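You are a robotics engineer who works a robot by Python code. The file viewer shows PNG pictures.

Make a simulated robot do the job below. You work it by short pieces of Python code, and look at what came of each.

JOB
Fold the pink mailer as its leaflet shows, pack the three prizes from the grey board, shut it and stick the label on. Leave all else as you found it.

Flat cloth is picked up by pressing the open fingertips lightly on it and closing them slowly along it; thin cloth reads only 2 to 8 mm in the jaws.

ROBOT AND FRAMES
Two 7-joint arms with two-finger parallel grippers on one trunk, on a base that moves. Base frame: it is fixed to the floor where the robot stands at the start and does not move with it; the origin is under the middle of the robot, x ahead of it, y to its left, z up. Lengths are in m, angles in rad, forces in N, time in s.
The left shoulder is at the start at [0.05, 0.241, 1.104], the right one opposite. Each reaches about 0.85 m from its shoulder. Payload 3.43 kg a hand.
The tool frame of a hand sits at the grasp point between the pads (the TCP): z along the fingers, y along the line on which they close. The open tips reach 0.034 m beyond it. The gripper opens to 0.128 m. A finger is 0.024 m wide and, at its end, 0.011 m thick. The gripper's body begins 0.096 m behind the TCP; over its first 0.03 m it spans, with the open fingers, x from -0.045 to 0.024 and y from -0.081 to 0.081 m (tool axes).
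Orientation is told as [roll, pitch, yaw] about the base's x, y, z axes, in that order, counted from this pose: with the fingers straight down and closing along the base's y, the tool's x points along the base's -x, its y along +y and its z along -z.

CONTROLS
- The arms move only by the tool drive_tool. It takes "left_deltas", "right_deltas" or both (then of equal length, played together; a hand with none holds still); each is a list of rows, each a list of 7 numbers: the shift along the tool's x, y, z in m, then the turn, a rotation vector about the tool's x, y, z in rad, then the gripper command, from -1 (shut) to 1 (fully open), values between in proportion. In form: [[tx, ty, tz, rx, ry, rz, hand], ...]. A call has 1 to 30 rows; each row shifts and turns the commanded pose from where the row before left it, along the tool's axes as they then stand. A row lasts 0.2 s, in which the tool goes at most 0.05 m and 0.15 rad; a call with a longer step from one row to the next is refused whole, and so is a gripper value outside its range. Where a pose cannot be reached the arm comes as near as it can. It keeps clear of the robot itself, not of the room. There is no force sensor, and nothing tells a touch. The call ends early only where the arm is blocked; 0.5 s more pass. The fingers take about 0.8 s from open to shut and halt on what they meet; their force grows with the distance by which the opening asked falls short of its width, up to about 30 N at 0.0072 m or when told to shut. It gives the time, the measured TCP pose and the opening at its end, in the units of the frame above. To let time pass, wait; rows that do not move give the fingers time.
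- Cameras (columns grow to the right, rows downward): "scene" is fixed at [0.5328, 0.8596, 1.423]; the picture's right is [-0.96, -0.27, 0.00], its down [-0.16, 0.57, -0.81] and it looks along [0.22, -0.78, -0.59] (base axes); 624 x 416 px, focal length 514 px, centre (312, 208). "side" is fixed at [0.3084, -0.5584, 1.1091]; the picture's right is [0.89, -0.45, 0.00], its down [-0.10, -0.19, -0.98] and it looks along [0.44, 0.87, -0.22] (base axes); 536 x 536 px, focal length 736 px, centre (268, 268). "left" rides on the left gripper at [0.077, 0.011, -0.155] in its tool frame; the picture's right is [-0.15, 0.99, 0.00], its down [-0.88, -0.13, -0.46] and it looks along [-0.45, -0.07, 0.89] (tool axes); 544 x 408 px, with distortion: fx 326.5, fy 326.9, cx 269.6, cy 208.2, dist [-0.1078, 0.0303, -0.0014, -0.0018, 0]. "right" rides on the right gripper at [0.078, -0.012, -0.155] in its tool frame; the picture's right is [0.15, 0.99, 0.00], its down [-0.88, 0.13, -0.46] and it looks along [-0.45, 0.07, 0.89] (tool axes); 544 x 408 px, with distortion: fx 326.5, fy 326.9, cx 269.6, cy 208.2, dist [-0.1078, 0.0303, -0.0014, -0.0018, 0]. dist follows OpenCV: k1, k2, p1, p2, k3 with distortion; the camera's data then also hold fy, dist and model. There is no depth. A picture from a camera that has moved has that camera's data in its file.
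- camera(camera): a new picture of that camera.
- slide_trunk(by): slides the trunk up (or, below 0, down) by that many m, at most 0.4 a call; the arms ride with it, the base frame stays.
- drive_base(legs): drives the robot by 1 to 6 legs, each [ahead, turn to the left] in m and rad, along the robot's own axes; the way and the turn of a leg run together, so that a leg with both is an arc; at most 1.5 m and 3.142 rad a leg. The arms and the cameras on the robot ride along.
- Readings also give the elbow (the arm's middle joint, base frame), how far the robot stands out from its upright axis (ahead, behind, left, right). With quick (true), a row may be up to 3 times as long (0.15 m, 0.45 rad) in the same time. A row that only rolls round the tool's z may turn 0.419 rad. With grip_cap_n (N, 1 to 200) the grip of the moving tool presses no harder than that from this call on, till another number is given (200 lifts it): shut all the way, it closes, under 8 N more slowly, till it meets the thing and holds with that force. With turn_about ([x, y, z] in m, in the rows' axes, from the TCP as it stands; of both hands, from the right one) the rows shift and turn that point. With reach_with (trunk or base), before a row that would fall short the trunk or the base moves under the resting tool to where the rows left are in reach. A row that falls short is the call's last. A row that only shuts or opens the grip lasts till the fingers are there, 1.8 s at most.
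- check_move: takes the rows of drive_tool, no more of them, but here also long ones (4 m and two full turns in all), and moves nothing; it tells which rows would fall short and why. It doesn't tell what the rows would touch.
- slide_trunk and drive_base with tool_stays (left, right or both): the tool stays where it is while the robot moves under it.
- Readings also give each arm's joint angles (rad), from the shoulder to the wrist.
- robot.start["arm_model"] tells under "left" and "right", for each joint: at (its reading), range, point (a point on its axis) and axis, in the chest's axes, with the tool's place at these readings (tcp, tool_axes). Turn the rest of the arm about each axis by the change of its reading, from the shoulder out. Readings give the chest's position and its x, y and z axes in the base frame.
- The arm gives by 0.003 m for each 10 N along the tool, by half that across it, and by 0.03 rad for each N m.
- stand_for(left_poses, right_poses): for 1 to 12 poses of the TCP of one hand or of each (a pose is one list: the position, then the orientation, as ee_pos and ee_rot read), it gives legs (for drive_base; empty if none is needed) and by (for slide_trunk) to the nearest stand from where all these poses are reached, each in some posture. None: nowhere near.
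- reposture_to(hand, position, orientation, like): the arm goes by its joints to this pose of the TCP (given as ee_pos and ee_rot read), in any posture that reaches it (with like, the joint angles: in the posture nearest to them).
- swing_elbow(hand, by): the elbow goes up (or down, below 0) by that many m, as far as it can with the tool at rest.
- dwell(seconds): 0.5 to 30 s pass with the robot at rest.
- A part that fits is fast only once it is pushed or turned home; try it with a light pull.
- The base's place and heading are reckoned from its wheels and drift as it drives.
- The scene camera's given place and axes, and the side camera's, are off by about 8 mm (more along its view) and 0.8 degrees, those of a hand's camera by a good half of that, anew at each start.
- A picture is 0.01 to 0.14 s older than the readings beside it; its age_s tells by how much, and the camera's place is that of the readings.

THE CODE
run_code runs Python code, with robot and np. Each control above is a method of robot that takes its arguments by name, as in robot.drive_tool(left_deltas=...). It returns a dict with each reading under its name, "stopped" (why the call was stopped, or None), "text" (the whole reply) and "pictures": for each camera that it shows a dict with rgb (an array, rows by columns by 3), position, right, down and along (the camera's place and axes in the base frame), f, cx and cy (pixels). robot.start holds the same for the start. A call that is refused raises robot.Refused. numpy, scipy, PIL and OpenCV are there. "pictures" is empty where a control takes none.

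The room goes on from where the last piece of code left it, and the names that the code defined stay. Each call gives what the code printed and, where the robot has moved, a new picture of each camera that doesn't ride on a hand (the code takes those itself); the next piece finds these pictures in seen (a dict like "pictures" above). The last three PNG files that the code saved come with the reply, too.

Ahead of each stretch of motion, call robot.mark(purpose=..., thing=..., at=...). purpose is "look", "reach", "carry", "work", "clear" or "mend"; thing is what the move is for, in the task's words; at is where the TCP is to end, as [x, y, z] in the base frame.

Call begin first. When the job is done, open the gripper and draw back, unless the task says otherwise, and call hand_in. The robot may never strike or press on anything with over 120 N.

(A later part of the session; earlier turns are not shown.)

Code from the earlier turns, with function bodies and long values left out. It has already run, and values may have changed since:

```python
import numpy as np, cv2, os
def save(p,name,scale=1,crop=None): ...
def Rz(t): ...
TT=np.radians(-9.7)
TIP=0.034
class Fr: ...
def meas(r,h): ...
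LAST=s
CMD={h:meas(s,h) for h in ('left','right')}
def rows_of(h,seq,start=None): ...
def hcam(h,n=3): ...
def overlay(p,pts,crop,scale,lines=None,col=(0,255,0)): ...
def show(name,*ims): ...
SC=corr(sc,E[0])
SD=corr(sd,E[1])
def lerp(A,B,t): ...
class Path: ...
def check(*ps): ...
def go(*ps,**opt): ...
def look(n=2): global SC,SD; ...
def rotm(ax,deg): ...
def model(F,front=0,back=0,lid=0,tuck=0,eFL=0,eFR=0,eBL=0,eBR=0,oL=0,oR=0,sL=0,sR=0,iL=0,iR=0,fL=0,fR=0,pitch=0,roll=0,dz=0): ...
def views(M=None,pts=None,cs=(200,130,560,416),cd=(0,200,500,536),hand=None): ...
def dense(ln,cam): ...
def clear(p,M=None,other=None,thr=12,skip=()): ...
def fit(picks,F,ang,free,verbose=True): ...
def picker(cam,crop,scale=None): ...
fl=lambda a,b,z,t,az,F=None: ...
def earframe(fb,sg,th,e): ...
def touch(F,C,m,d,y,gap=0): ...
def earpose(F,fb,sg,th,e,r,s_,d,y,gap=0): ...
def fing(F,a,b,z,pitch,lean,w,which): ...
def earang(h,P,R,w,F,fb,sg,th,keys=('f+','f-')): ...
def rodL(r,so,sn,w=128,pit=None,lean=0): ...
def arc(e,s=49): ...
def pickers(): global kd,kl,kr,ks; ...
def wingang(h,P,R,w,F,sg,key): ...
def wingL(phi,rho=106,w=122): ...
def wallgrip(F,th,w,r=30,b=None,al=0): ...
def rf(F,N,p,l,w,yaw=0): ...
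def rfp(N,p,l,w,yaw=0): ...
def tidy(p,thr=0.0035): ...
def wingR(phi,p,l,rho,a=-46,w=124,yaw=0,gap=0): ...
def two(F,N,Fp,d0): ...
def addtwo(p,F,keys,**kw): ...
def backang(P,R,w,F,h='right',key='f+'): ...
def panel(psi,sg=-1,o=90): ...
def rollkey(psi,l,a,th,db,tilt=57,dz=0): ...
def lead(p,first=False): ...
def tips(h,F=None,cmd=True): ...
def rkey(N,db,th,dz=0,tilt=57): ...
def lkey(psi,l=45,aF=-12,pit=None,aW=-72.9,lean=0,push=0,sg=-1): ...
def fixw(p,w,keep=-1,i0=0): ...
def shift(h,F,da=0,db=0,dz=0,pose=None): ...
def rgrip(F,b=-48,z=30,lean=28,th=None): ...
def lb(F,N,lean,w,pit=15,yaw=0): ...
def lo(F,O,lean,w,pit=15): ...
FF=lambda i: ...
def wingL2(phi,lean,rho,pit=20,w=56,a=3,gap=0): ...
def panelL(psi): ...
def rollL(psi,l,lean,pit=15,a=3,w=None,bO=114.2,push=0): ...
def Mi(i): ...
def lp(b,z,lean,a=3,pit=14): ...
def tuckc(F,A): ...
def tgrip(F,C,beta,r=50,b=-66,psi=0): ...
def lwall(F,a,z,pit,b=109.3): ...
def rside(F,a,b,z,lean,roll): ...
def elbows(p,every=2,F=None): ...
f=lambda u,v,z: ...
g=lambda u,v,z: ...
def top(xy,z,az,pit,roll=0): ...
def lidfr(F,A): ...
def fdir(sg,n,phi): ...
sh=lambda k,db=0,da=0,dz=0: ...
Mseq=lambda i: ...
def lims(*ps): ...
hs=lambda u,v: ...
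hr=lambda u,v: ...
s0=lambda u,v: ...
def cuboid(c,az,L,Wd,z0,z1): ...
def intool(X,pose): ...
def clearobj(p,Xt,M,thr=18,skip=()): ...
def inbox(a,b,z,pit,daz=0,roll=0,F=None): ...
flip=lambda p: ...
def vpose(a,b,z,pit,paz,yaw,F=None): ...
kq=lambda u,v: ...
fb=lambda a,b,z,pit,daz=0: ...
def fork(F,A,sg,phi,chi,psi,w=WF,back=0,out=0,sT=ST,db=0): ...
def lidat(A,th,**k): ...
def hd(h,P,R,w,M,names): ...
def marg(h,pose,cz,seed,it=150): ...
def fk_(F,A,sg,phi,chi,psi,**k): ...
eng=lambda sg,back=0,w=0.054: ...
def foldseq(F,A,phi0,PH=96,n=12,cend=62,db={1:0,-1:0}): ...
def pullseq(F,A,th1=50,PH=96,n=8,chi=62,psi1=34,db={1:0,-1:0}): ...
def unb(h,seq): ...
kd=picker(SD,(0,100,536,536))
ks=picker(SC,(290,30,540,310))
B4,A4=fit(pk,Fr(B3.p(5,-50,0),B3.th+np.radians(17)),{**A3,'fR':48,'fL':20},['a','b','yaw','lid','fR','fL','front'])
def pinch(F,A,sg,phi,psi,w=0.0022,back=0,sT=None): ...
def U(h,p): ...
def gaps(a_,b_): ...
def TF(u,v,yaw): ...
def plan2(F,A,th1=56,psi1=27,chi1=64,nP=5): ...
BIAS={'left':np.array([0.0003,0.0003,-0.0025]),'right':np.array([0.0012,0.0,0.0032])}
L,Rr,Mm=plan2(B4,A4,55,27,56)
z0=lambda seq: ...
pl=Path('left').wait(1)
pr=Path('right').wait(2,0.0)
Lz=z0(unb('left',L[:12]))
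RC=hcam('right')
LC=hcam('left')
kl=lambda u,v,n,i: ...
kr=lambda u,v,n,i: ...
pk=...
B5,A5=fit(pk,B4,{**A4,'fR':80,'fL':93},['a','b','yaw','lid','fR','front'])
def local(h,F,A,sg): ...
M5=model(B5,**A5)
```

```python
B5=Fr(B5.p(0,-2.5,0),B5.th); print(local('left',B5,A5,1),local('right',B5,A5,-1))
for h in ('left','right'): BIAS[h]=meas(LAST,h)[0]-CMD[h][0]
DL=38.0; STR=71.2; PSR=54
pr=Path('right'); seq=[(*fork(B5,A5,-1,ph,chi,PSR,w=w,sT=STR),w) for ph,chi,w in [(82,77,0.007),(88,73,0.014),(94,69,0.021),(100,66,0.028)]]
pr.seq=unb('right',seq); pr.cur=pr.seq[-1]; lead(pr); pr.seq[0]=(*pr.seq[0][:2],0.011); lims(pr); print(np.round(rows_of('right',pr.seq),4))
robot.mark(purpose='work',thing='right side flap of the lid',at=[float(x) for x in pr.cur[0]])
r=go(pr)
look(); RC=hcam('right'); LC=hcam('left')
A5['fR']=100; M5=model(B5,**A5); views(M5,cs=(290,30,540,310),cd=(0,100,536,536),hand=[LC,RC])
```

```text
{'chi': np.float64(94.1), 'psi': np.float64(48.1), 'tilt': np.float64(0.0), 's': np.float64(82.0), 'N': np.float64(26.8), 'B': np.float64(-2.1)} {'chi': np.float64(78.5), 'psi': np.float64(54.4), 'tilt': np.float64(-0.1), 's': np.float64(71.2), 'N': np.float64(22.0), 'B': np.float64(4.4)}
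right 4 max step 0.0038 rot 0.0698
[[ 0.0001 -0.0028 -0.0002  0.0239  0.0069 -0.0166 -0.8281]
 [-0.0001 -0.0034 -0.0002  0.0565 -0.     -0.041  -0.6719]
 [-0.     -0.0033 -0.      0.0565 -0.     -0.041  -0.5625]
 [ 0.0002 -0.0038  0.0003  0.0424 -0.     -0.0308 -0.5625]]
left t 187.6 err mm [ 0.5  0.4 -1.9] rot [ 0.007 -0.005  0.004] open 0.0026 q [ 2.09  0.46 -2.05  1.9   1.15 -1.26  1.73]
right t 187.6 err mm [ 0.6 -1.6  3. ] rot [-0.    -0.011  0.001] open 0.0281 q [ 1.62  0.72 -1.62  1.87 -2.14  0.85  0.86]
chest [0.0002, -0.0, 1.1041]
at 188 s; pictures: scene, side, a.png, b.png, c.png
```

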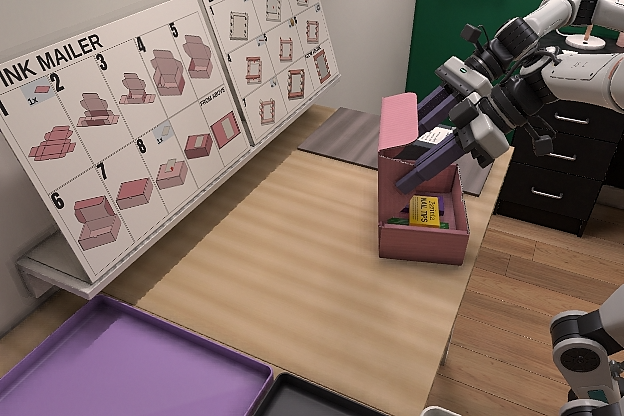

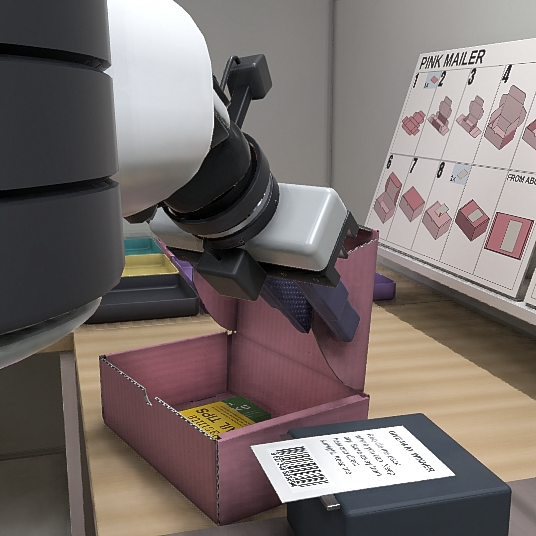

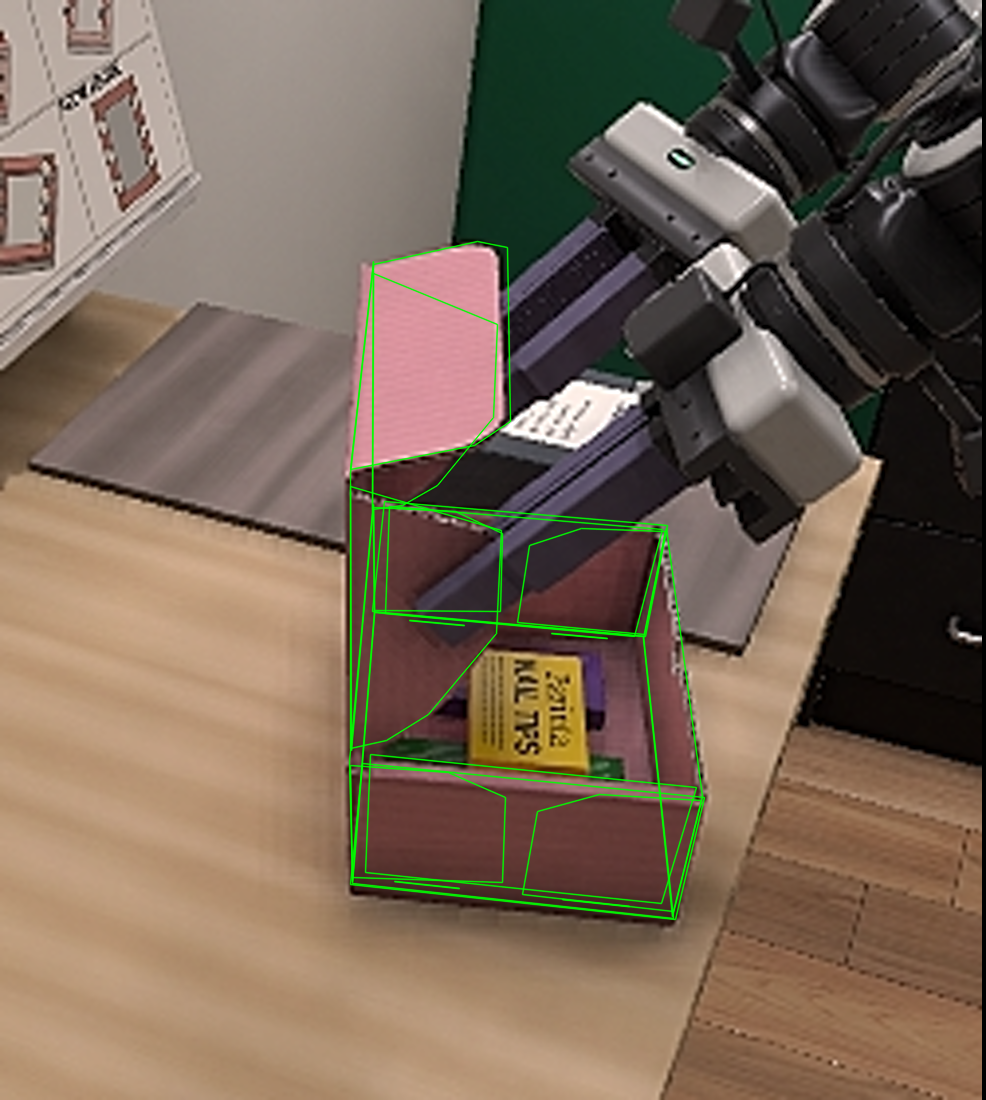

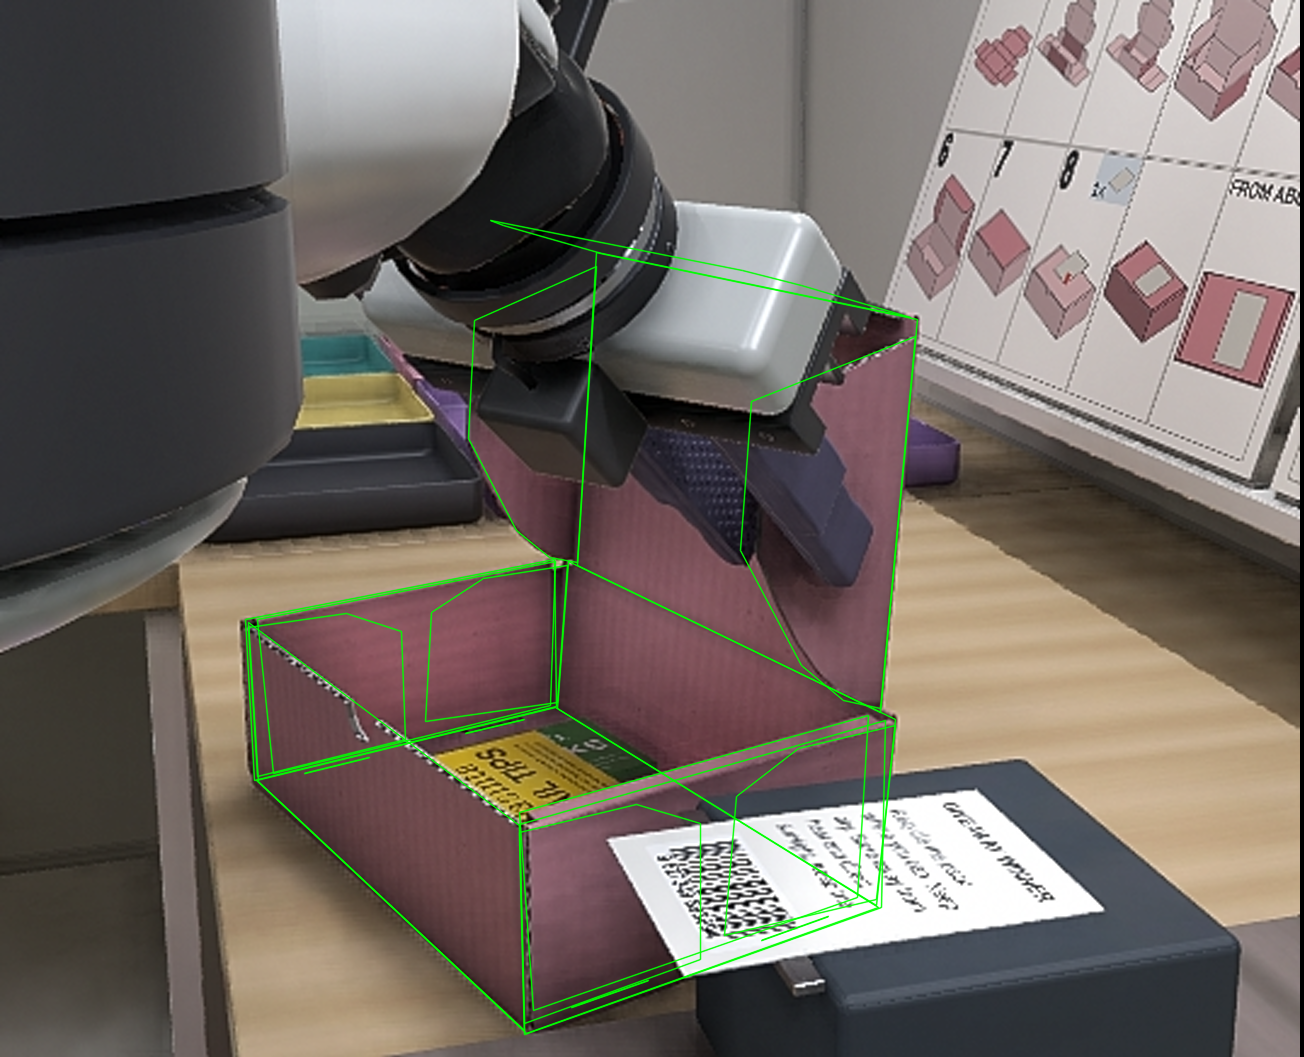

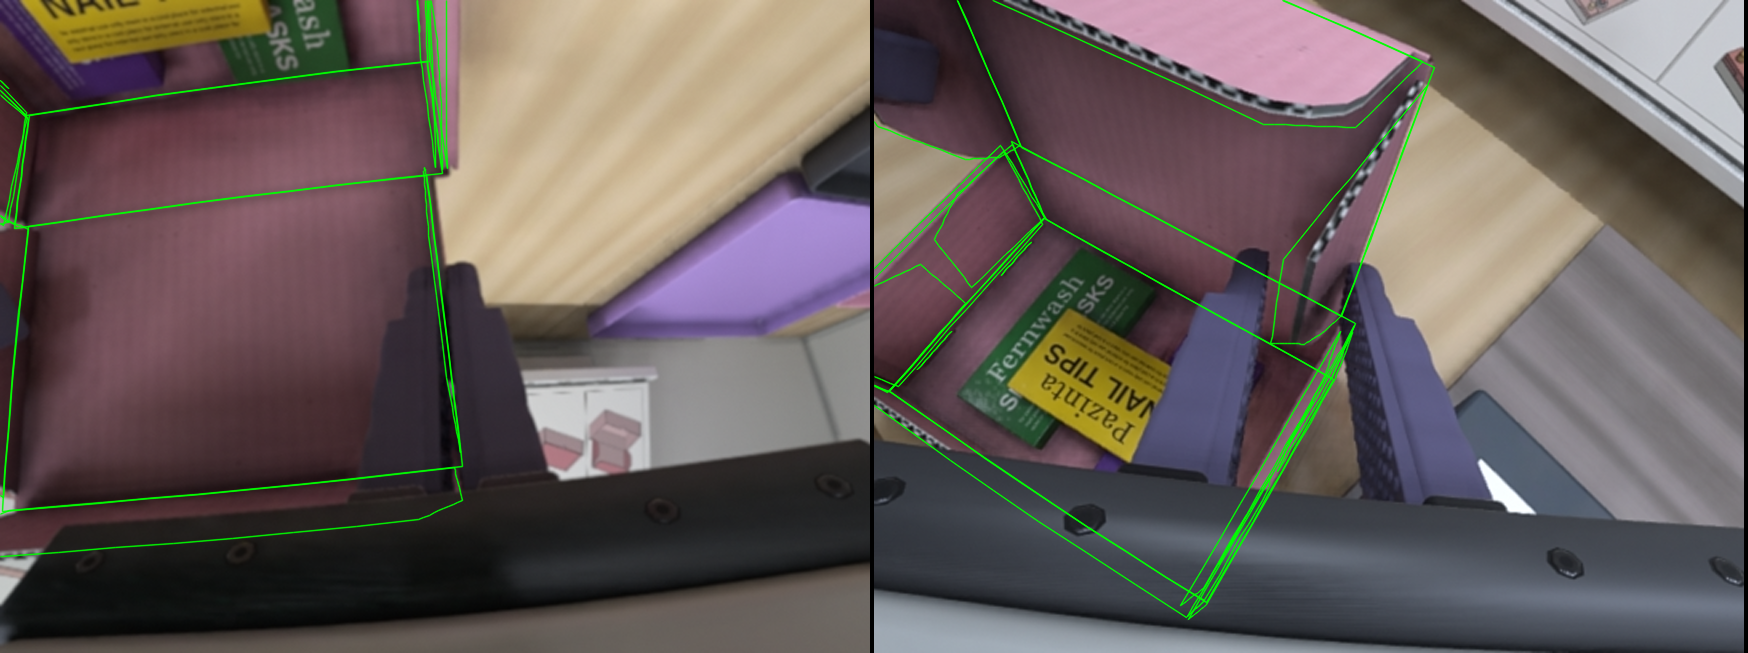

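```python
pk=[kd(531,1028,'oR',0),kd(532,830,'oR',3),kd(889,727,'oR',2),kd(918,317,'lid',3),kd(247,624,'front',2),kd(524,821,'front',3),kd(571,563,'fL',0),kd(884,704,'fR',0),
    ks(350,888,'oL',1),ks(675,920,'oL',0),ks(350,779,'oL',2),ks(699,806,'oL',3),ks(348,471,'lid',2),ks(361,264,'lid',3),
    kl(458,167,'oL',2),kl(433,176,'lid',1),kl(461,472,'lid',2),kr(1428,56,'lid',3),kr(1312,262,'fR',4),kr(1420,84,'fR',5),kr(1297,334,'fR',3)]
B6,A6=fit(pk,B5,A5,['a','b','yaw','lid','fR','front'])
print(local('left',B6,A6,1),local('right',B6,A6,-1))
M6=model(B6,**A6)
show('a.png',overlay(RC,None,(220,20,380,330),4),overlay(RC,None,(220,20,380,330),4,dense(list(M6.values()),RC)))
show('b.png',overlay(LC,None,(230,0,330,320),4),overlay(LC,None,(230,0,330,320),4,dense(list(M6.values()),LC)))
```

```text
{'a': 2.4, 'b': 1.9, 'yaw': 0.8, 'lid': 0.8, 'fR': 91.0, 'front': 88.4} res px [1.4 4.4 4.9 0.4 0.9 0.6 2.2 0.6 0.7 0.4 4.  2.1 1.6 1.1 3.4 0.7 6.8 1.2 0.7 7.  8. ]
{'chi': np.float64(93.7), 'psi': np.float64(47.9), 'tilt': np.float64(-0.3), 's': np.float64(82.6), 'N': np.float64(27.6), 'B': np.float64(-3.0)} {'chi': np.float64(66.8), 'psi': np.float64(54.5), 'tilt': np.float64(-0.3), 's': np.float64(71.5), 'N': np.float64(32.0), 'B': np.float64(-12.5)}
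at 188 s; pictures: a.png, b.png
```

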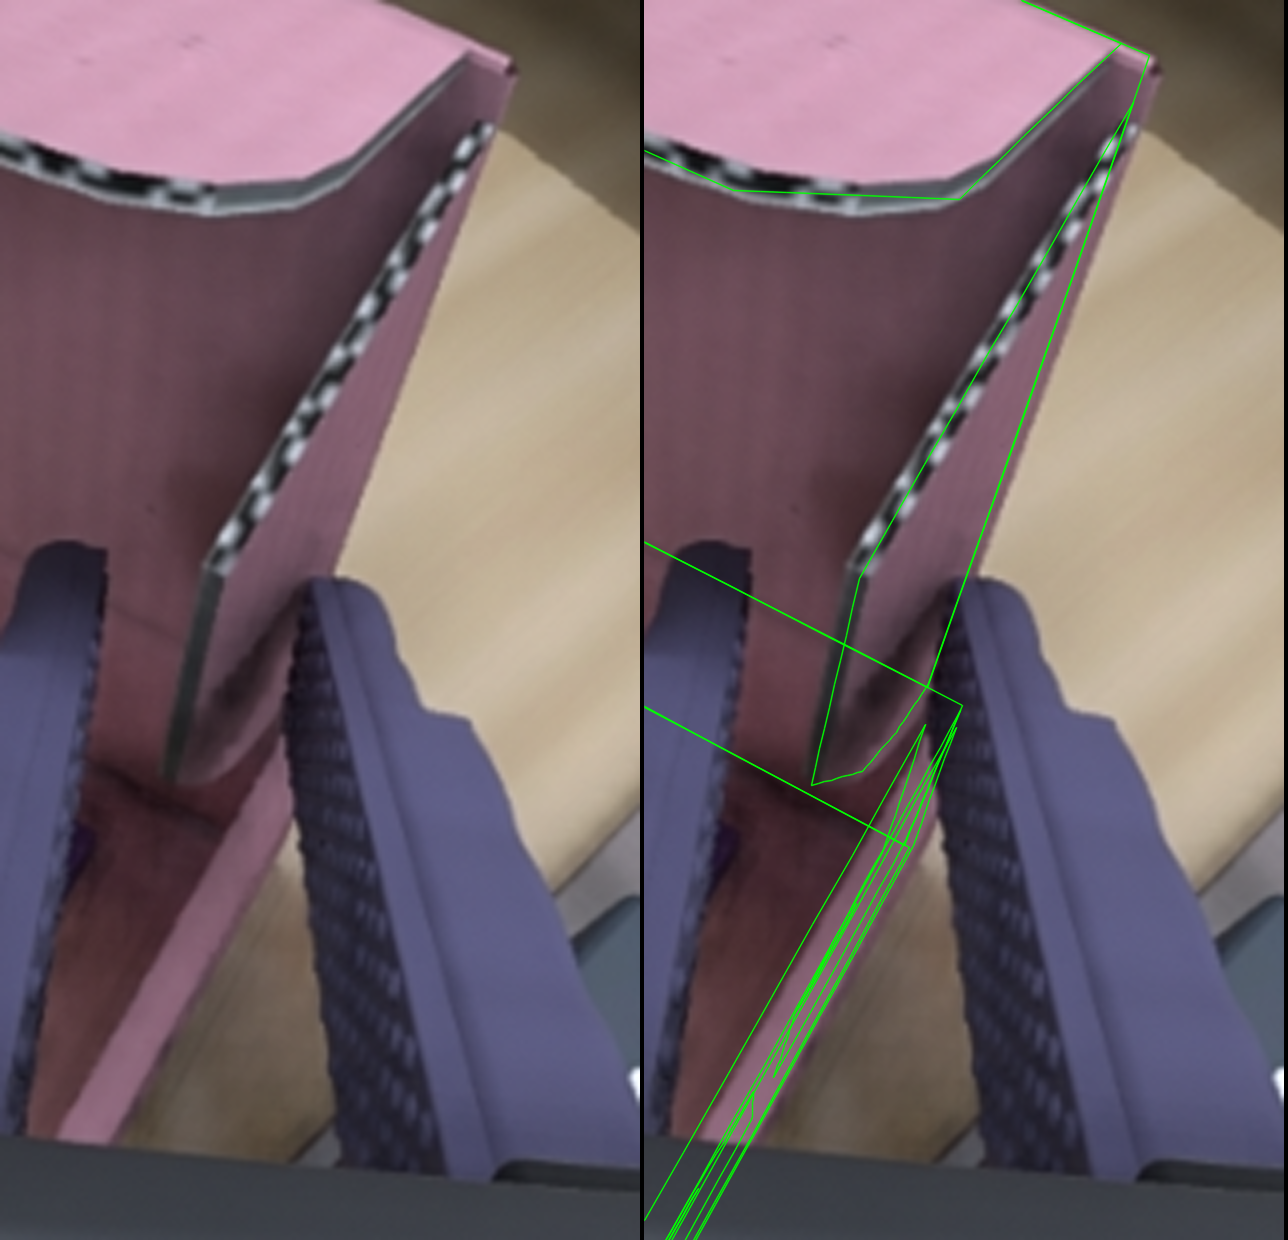

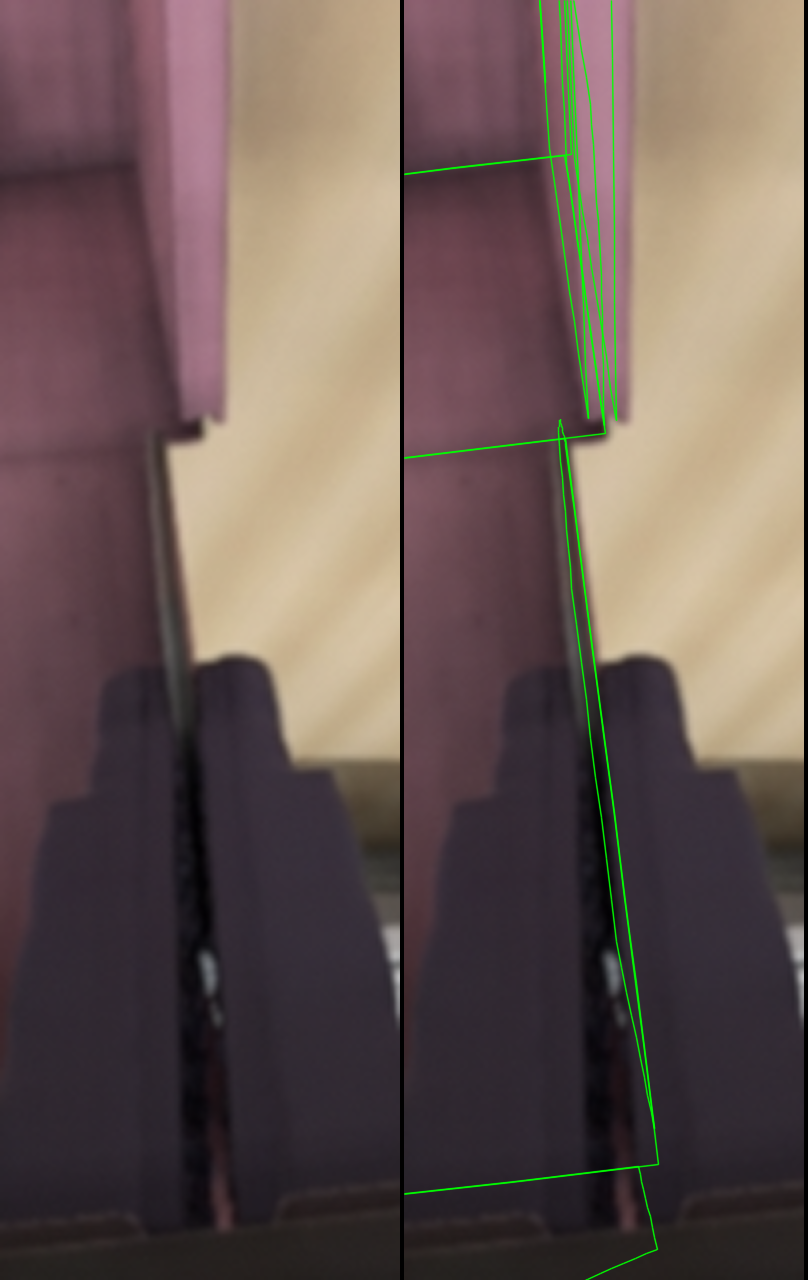

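```python
for h in ('left','right'): BIAS[h]=meas(LAST,h)[0]-CMD[h][0]
DL=60.5-26.7; STR=71.5
t0=180-A6['back']-A6['lid']; print(t0)
def about(h,F,A,deg,pose=None,frac=1):
    "the commanded pose turned with the lid, forward by deg"
    P,R=pose or CMD[h]; c=F.p(*lidfr(F,A)[0])-BIAS[h]; Q=rotm(-F.R[:,1],deg); return (c+Q@(P-c),Q@R)
Lp=[];Rp=[];Mm=[]
ths=[t0-2,t0-7,t0-13,t0-19.5,t0-26,t0-32.5,55]
for i,th in enumerate(ths):
    t=(t0-th)/(t0-55); Ai=lidat(A6,th,fL=94,fR=97); Mm.append(model(B6,**Ai))
    Lp.append((*about('left',B6,A6,t0-th),0.0)); Rp.append((*fork(B6,Ai,-1,97 if i==0 else 99,66.8-10.8*t,54.5-27.5*t,w=0.028 if i<3 else 0.032,sT=STR),0.028 if i<3 else 0.032))
pl=Path('left'); pl.seq=Lp; pl.cur=Lp[-1]; pr=Path('right'); pr.seq=unb('right',Rp); pr.cur=pr.seq[-1]
print(np.round(rows_of('right',pr.seq)[0],4)); lims(pl,pr)
qr=Path('right'); qr.seq=Rp; qr.cur=Rp[-1]
clear(qr,lambda i:Mm[i],pl,thr=22,skip=('fR','lid')); clear(pl,lambda i:Mm[i],qr,thr=22,skip=('fL','lid')); print(gaps(Lp,Rp)); check(pl,pr)
```

```text
94.67951378160814
[-0.0021 -0.0031 -0.0004 -0.0012  0.0172 -0.0183 -0.5625]
left 7 max step 0.0143 rot 0.1253
right 7 max step 0.0113 rot 0.0784
   right ('f+', 'oR') [(6, 22)]
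   right ('f+', 'iR') [(6, 22)]
   right ('f-', 'tuck') [(6, 17)]
[62, 62, 63, 61, 60, 59, 57]
left 7 rows; model: worst margin 0.07 err 0.0000 end q [ 1.57  0.37 -2.16  2.16  0.   -1.93  2.19]
right 7 rows; model: worst margin 0.12 err 0.0000 end q [ 1.38  0.78 -1.6   2.13 -2.74  0.99  0.88]
every row is in reach
at 188 s; pictures: scene, side
```

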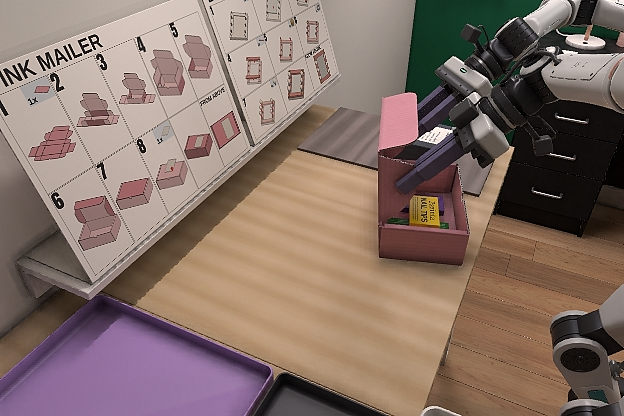

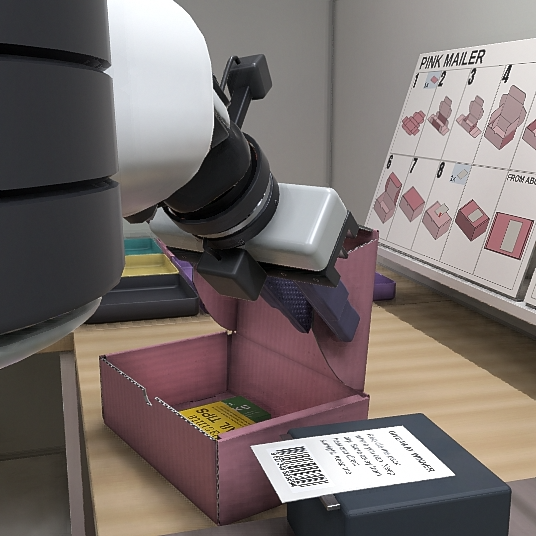

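```python
Rp=[]
for i,th in enumerate(ths):
    t=(t0-th)/(t0-55); Ai=lidat(A6,th,fL=94,fR=97)
    Rp.append((*fork(B6,Ai,-1,97 if i==0 else 99,66.8-10.8*t,54.5-27.5*t,w=0.028,sT=STR),0.028))
Rc=unb('right',Rp)
def part(h,seq): p=Path(h); p.seq=list(seq); p.cur=p.seq[-1]; return p
robot.mark(purpose='work',thing='lid of the pink mailer',at=[float(x) for x in Lp[-1][0]])
r=go(part('left',Lp[:4]),part('right',Rc[:4]))
look(); RC=hcam('right'); LC=hcam('left')
views(Mm[3],cs=(290,30,540,310),cd=(0,100,536,536),hand=[LC,RC]); save(SD,'a.png',5,(200,270,400,440))
```

```text
left t 188.8 err mm [ 0.2  1.8 -2.9] rot [ 0.006 -0.008  0.009] open 0.0026 q [ 2.01  0.37 -2.2   2.15  0.66 -1.49  2.21]
right t 188.8 err mm [ 2.6 -1.1  3.9] rot [ 0.005 -0.02   0.001] open 0.0281 q [ 1.56  0.78 -1.65  2.02 -2.43  0.85  0.91]
chest [-0.0002, 0.0001, 1.1045]
at 189 s; pictures: scene, side, b.png, c.png, a.png
```

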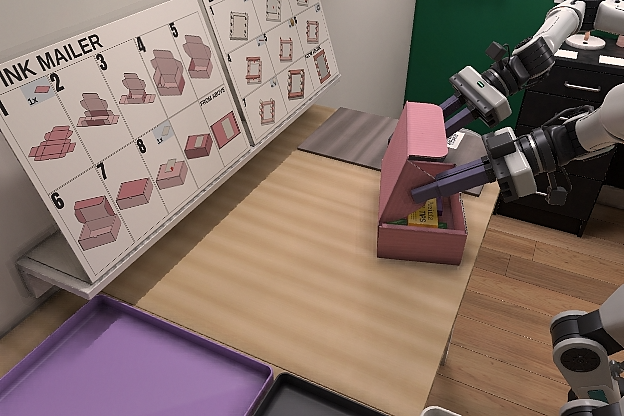

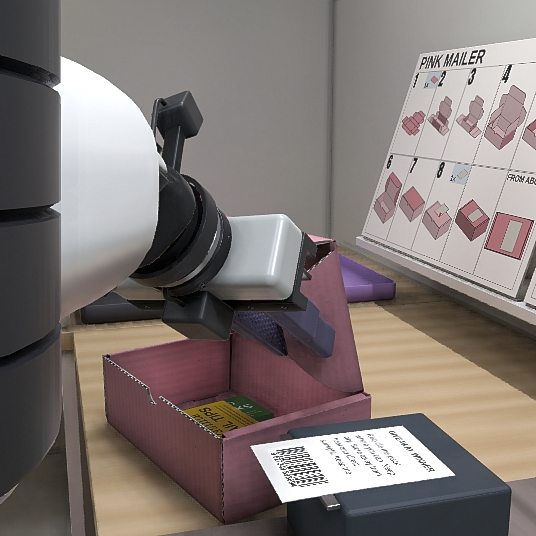

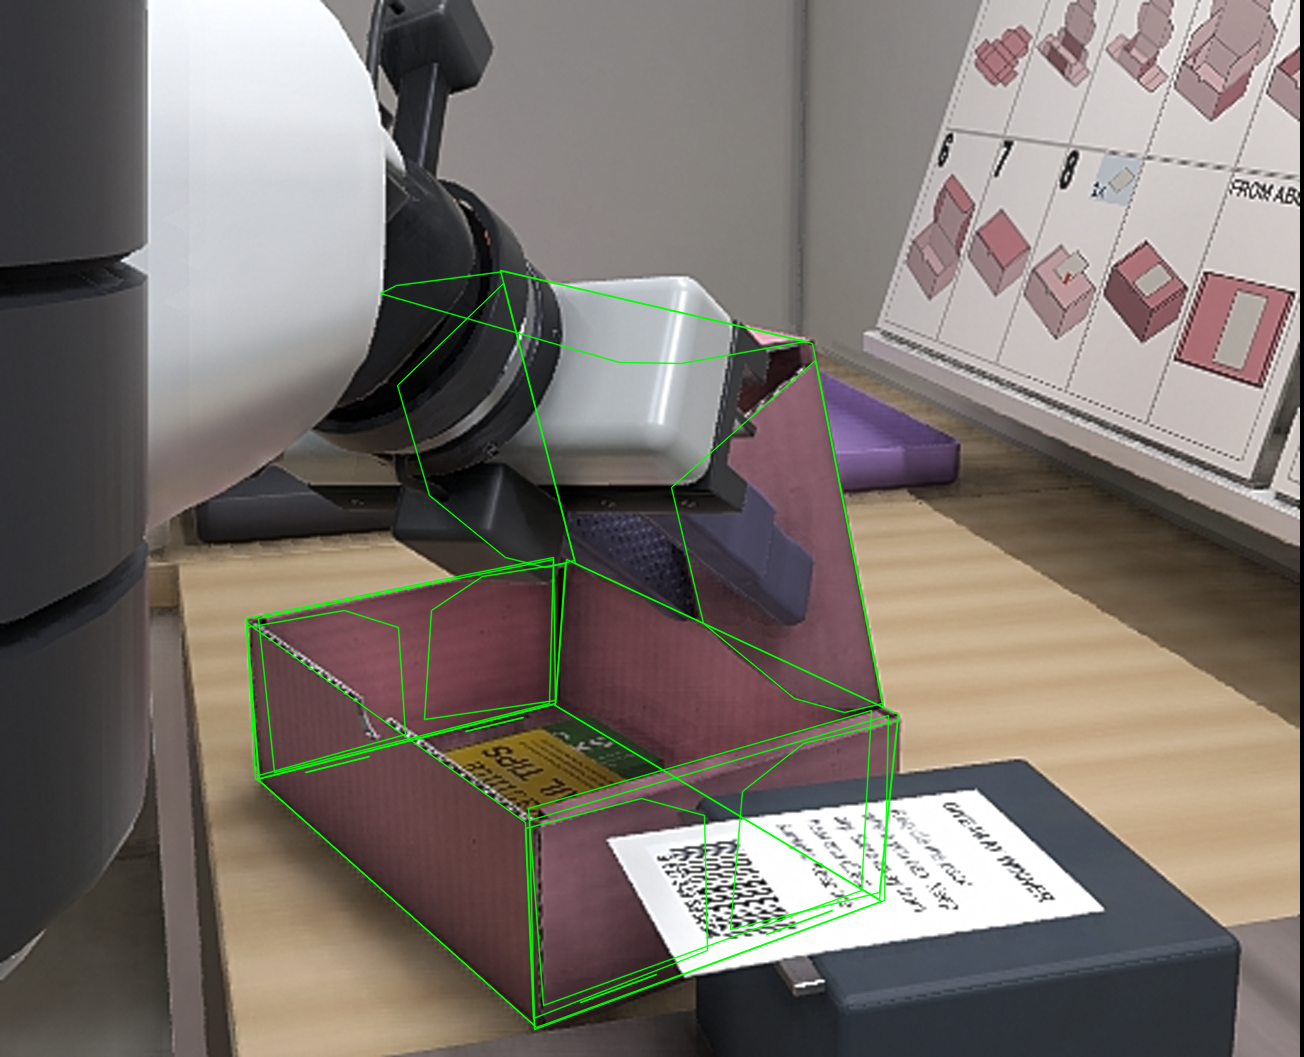

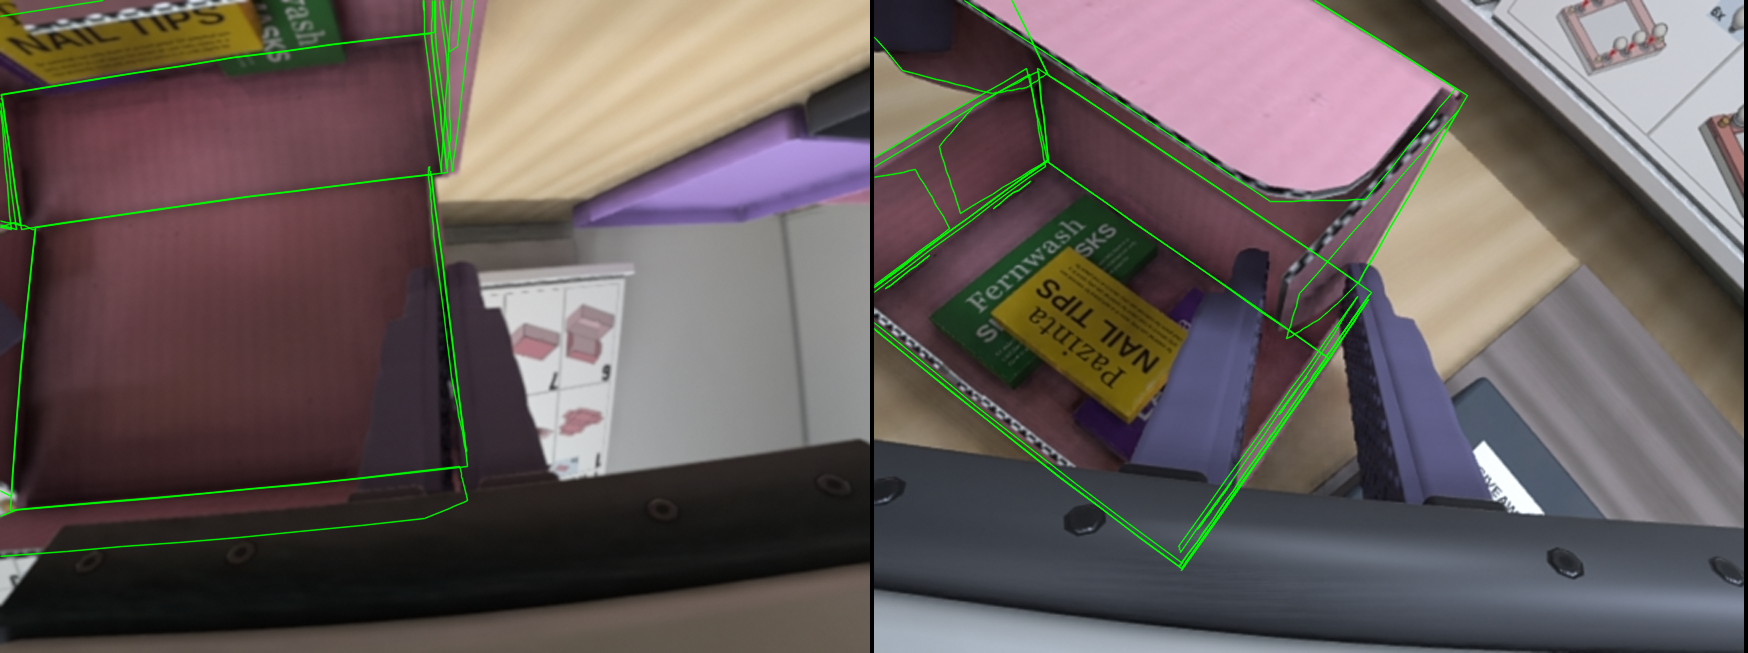

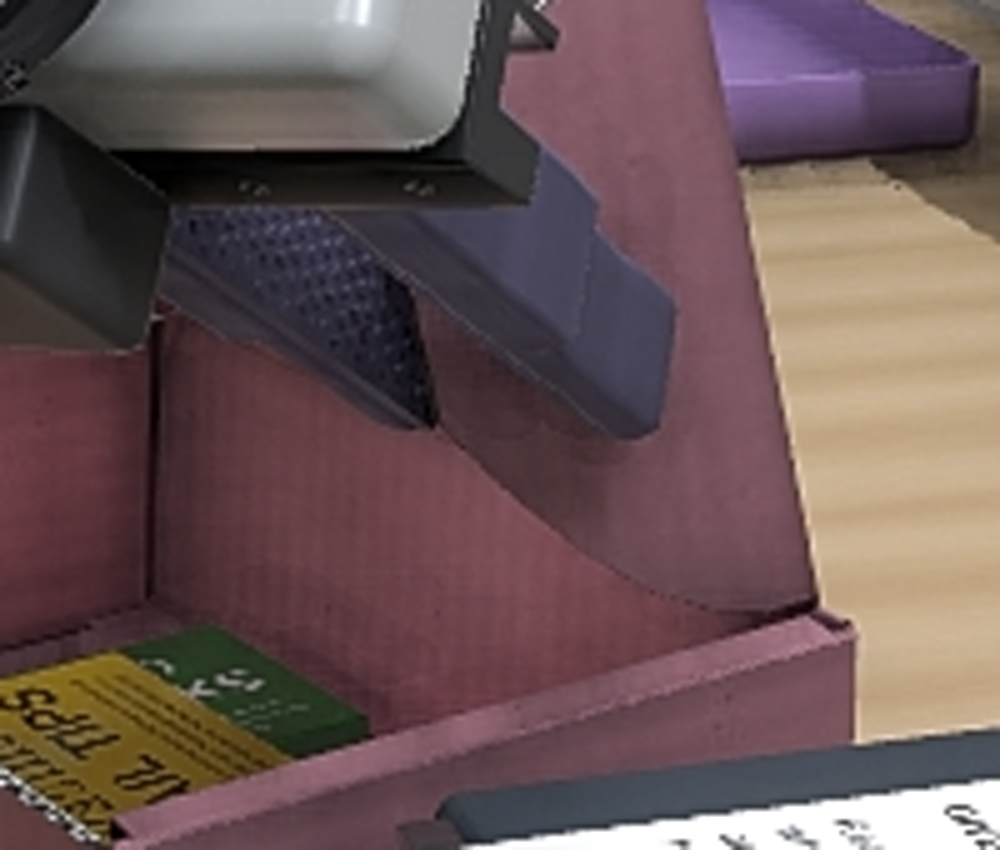

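```python
r=go(part('left',Lp[4:]),part('right',Rc[4:]))
look(); RC=hcam('right'); LC=hcam('left')
views(Mm[-1],cs=(330,70,560,290),cd=(0,100,536,536),hand=[LC,RC])
```

```text
left t 189.8 err mm [ 0.2  1.2 -0.9] rot [ 0.007 -0.011  0.003] open 0.0026 q [ 1.78  0.18 -2.4   2.14  0.25 -1.9   2.5 ]
right t 189.8 err mm [ 1.1 -1.8  3.1] rot [ 0.001 -0.019 -0.005] open 0.0281 q [ 1.46  0.78 -1.7   2.13 -2.76  0.96  0.96]
chest [-0.0, 0.0001, 1.1044]
at 190 s; pictures: scene, side, a.png, b.png, c.png
```

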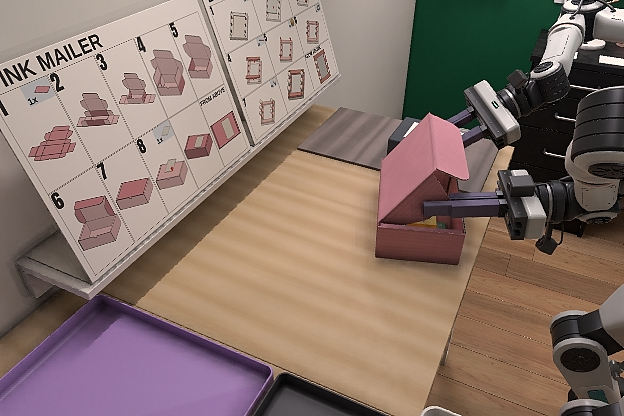

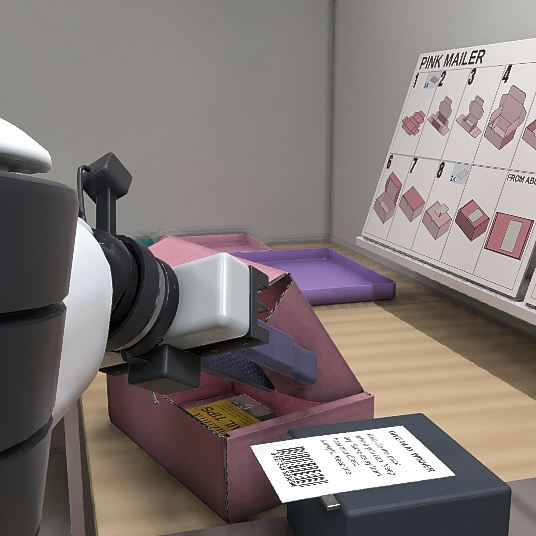

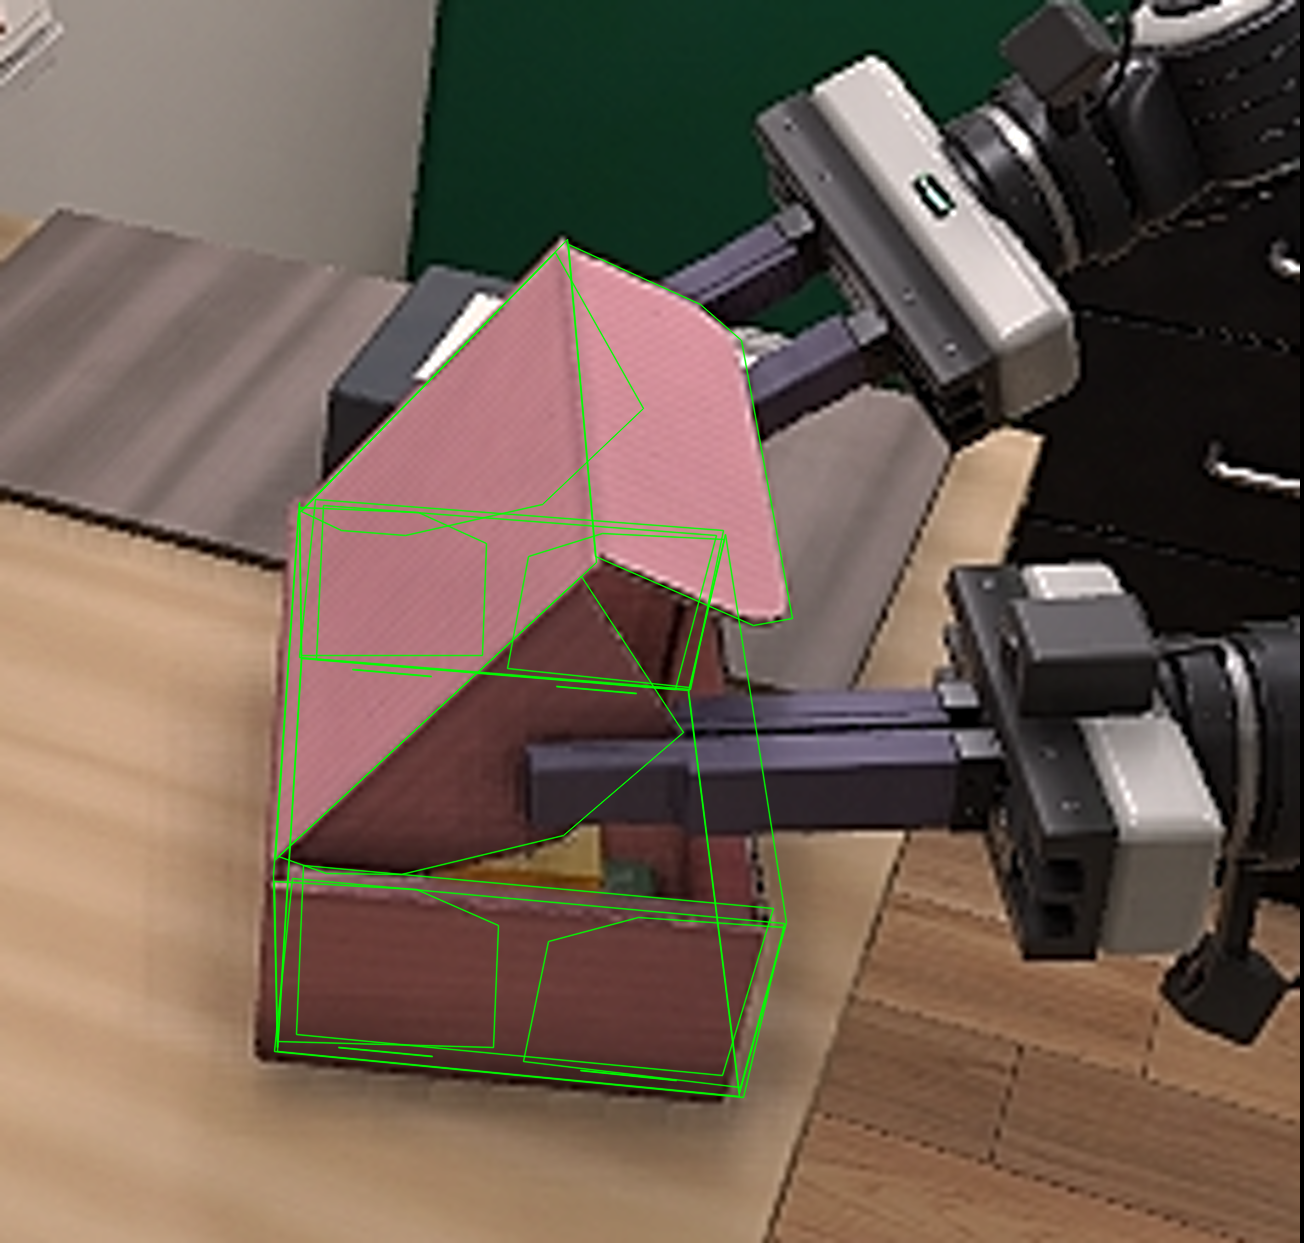

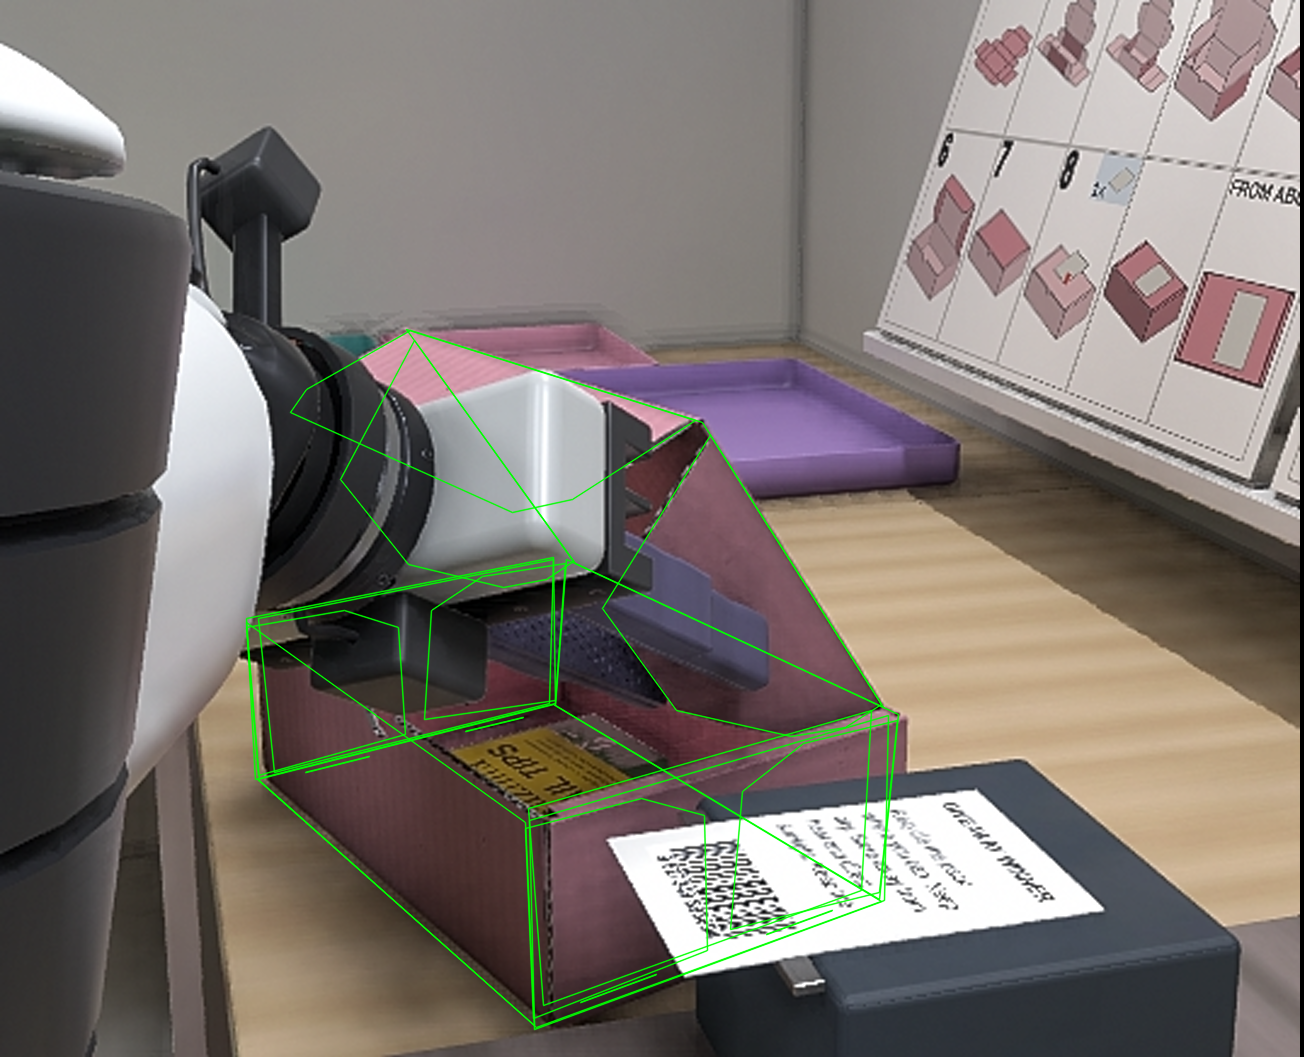

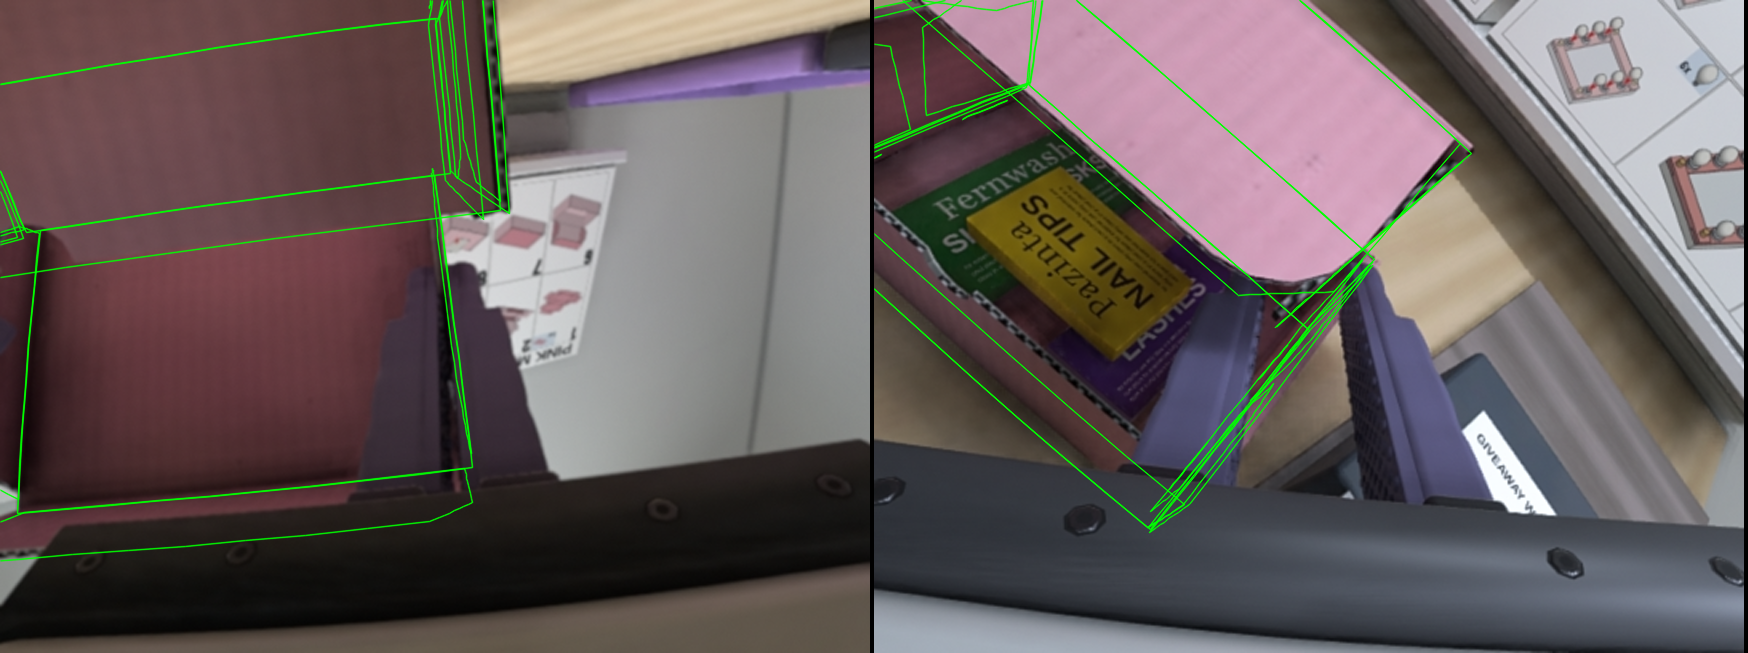

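```python
ks=picker(SC,(330,70,560,290))
pk=[kd(551,1022,'oR',0),kd(552,824,'oR',3),kd(906,722,'oR',2),kd(703,421,'lid',3),kd(408,331,'lid',2),kd(546,816,'front',3),kd(884,706,'fR',0),
    ks(258,1055,'oL',1),ks(724,1098,'oL',0),ks(256,890,'oL',2),ks(757,932,'oL',3),ks(596,558,'lid',2),ks(565,240,'lid',3),ks(275,857,'lid',1),
    kl(508,210,'oL',3),kr(1471,150,'lid',3)]
A7=dict(A6); A7.update(back=89.5,lid=35,fL=94,fR=98)
B7,A7=fit(pk,B6,A7,['a','b','yaw','lid','front'])
M7=model(B7,**A7); print('theta',180-A7['back']-A7['lid'],local('left',B7,A7,1),local('right',B7,A7,-1), 'T',B7.c@Rz(TT),np.degrees(B7.th-TT))
save(SD,'a.png',6,(240,330,400,450)); save(SC,'b.png',10,(365,190,475,270))
show('c.png',overlay(SD,None,(90,220,400,536),3,list(M7.values())),overlay(SC,None,(360,100,490,280),5.3,list(M7.values())))
```

```text
{'a': 7.0, 'b': 0.4, 'yaw': -0.0, 'lid': 35.6, 'front': 89.0} res px [0.7 4.6 5.  0.2 1.2 0.2 1.6 1.5 0.9 3.3 1.9 1.  0.2 0.7 1.7 0.1]
theta 54.87557297110813 {'chi': np.float64(93.5), 'psi': np.float64(48.1), 'tilt': np.float64(-0.3), 's': np.float64(84.2), 'N': np.float64(27.9), 'B': np.float64(-2.7)} {'chi': np.float64(56.2), 'psi': np.float64(27.7), 'tilt': np.float64(-0.7), 's': np.float64(72.1), 'N': np.float64(34.2), 'B': np.float64(-13.9)} T [0.5478 0.1277 0.8022] 17.671406054885477
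at 190 s; pictures: a.png, b.png, c.png
```

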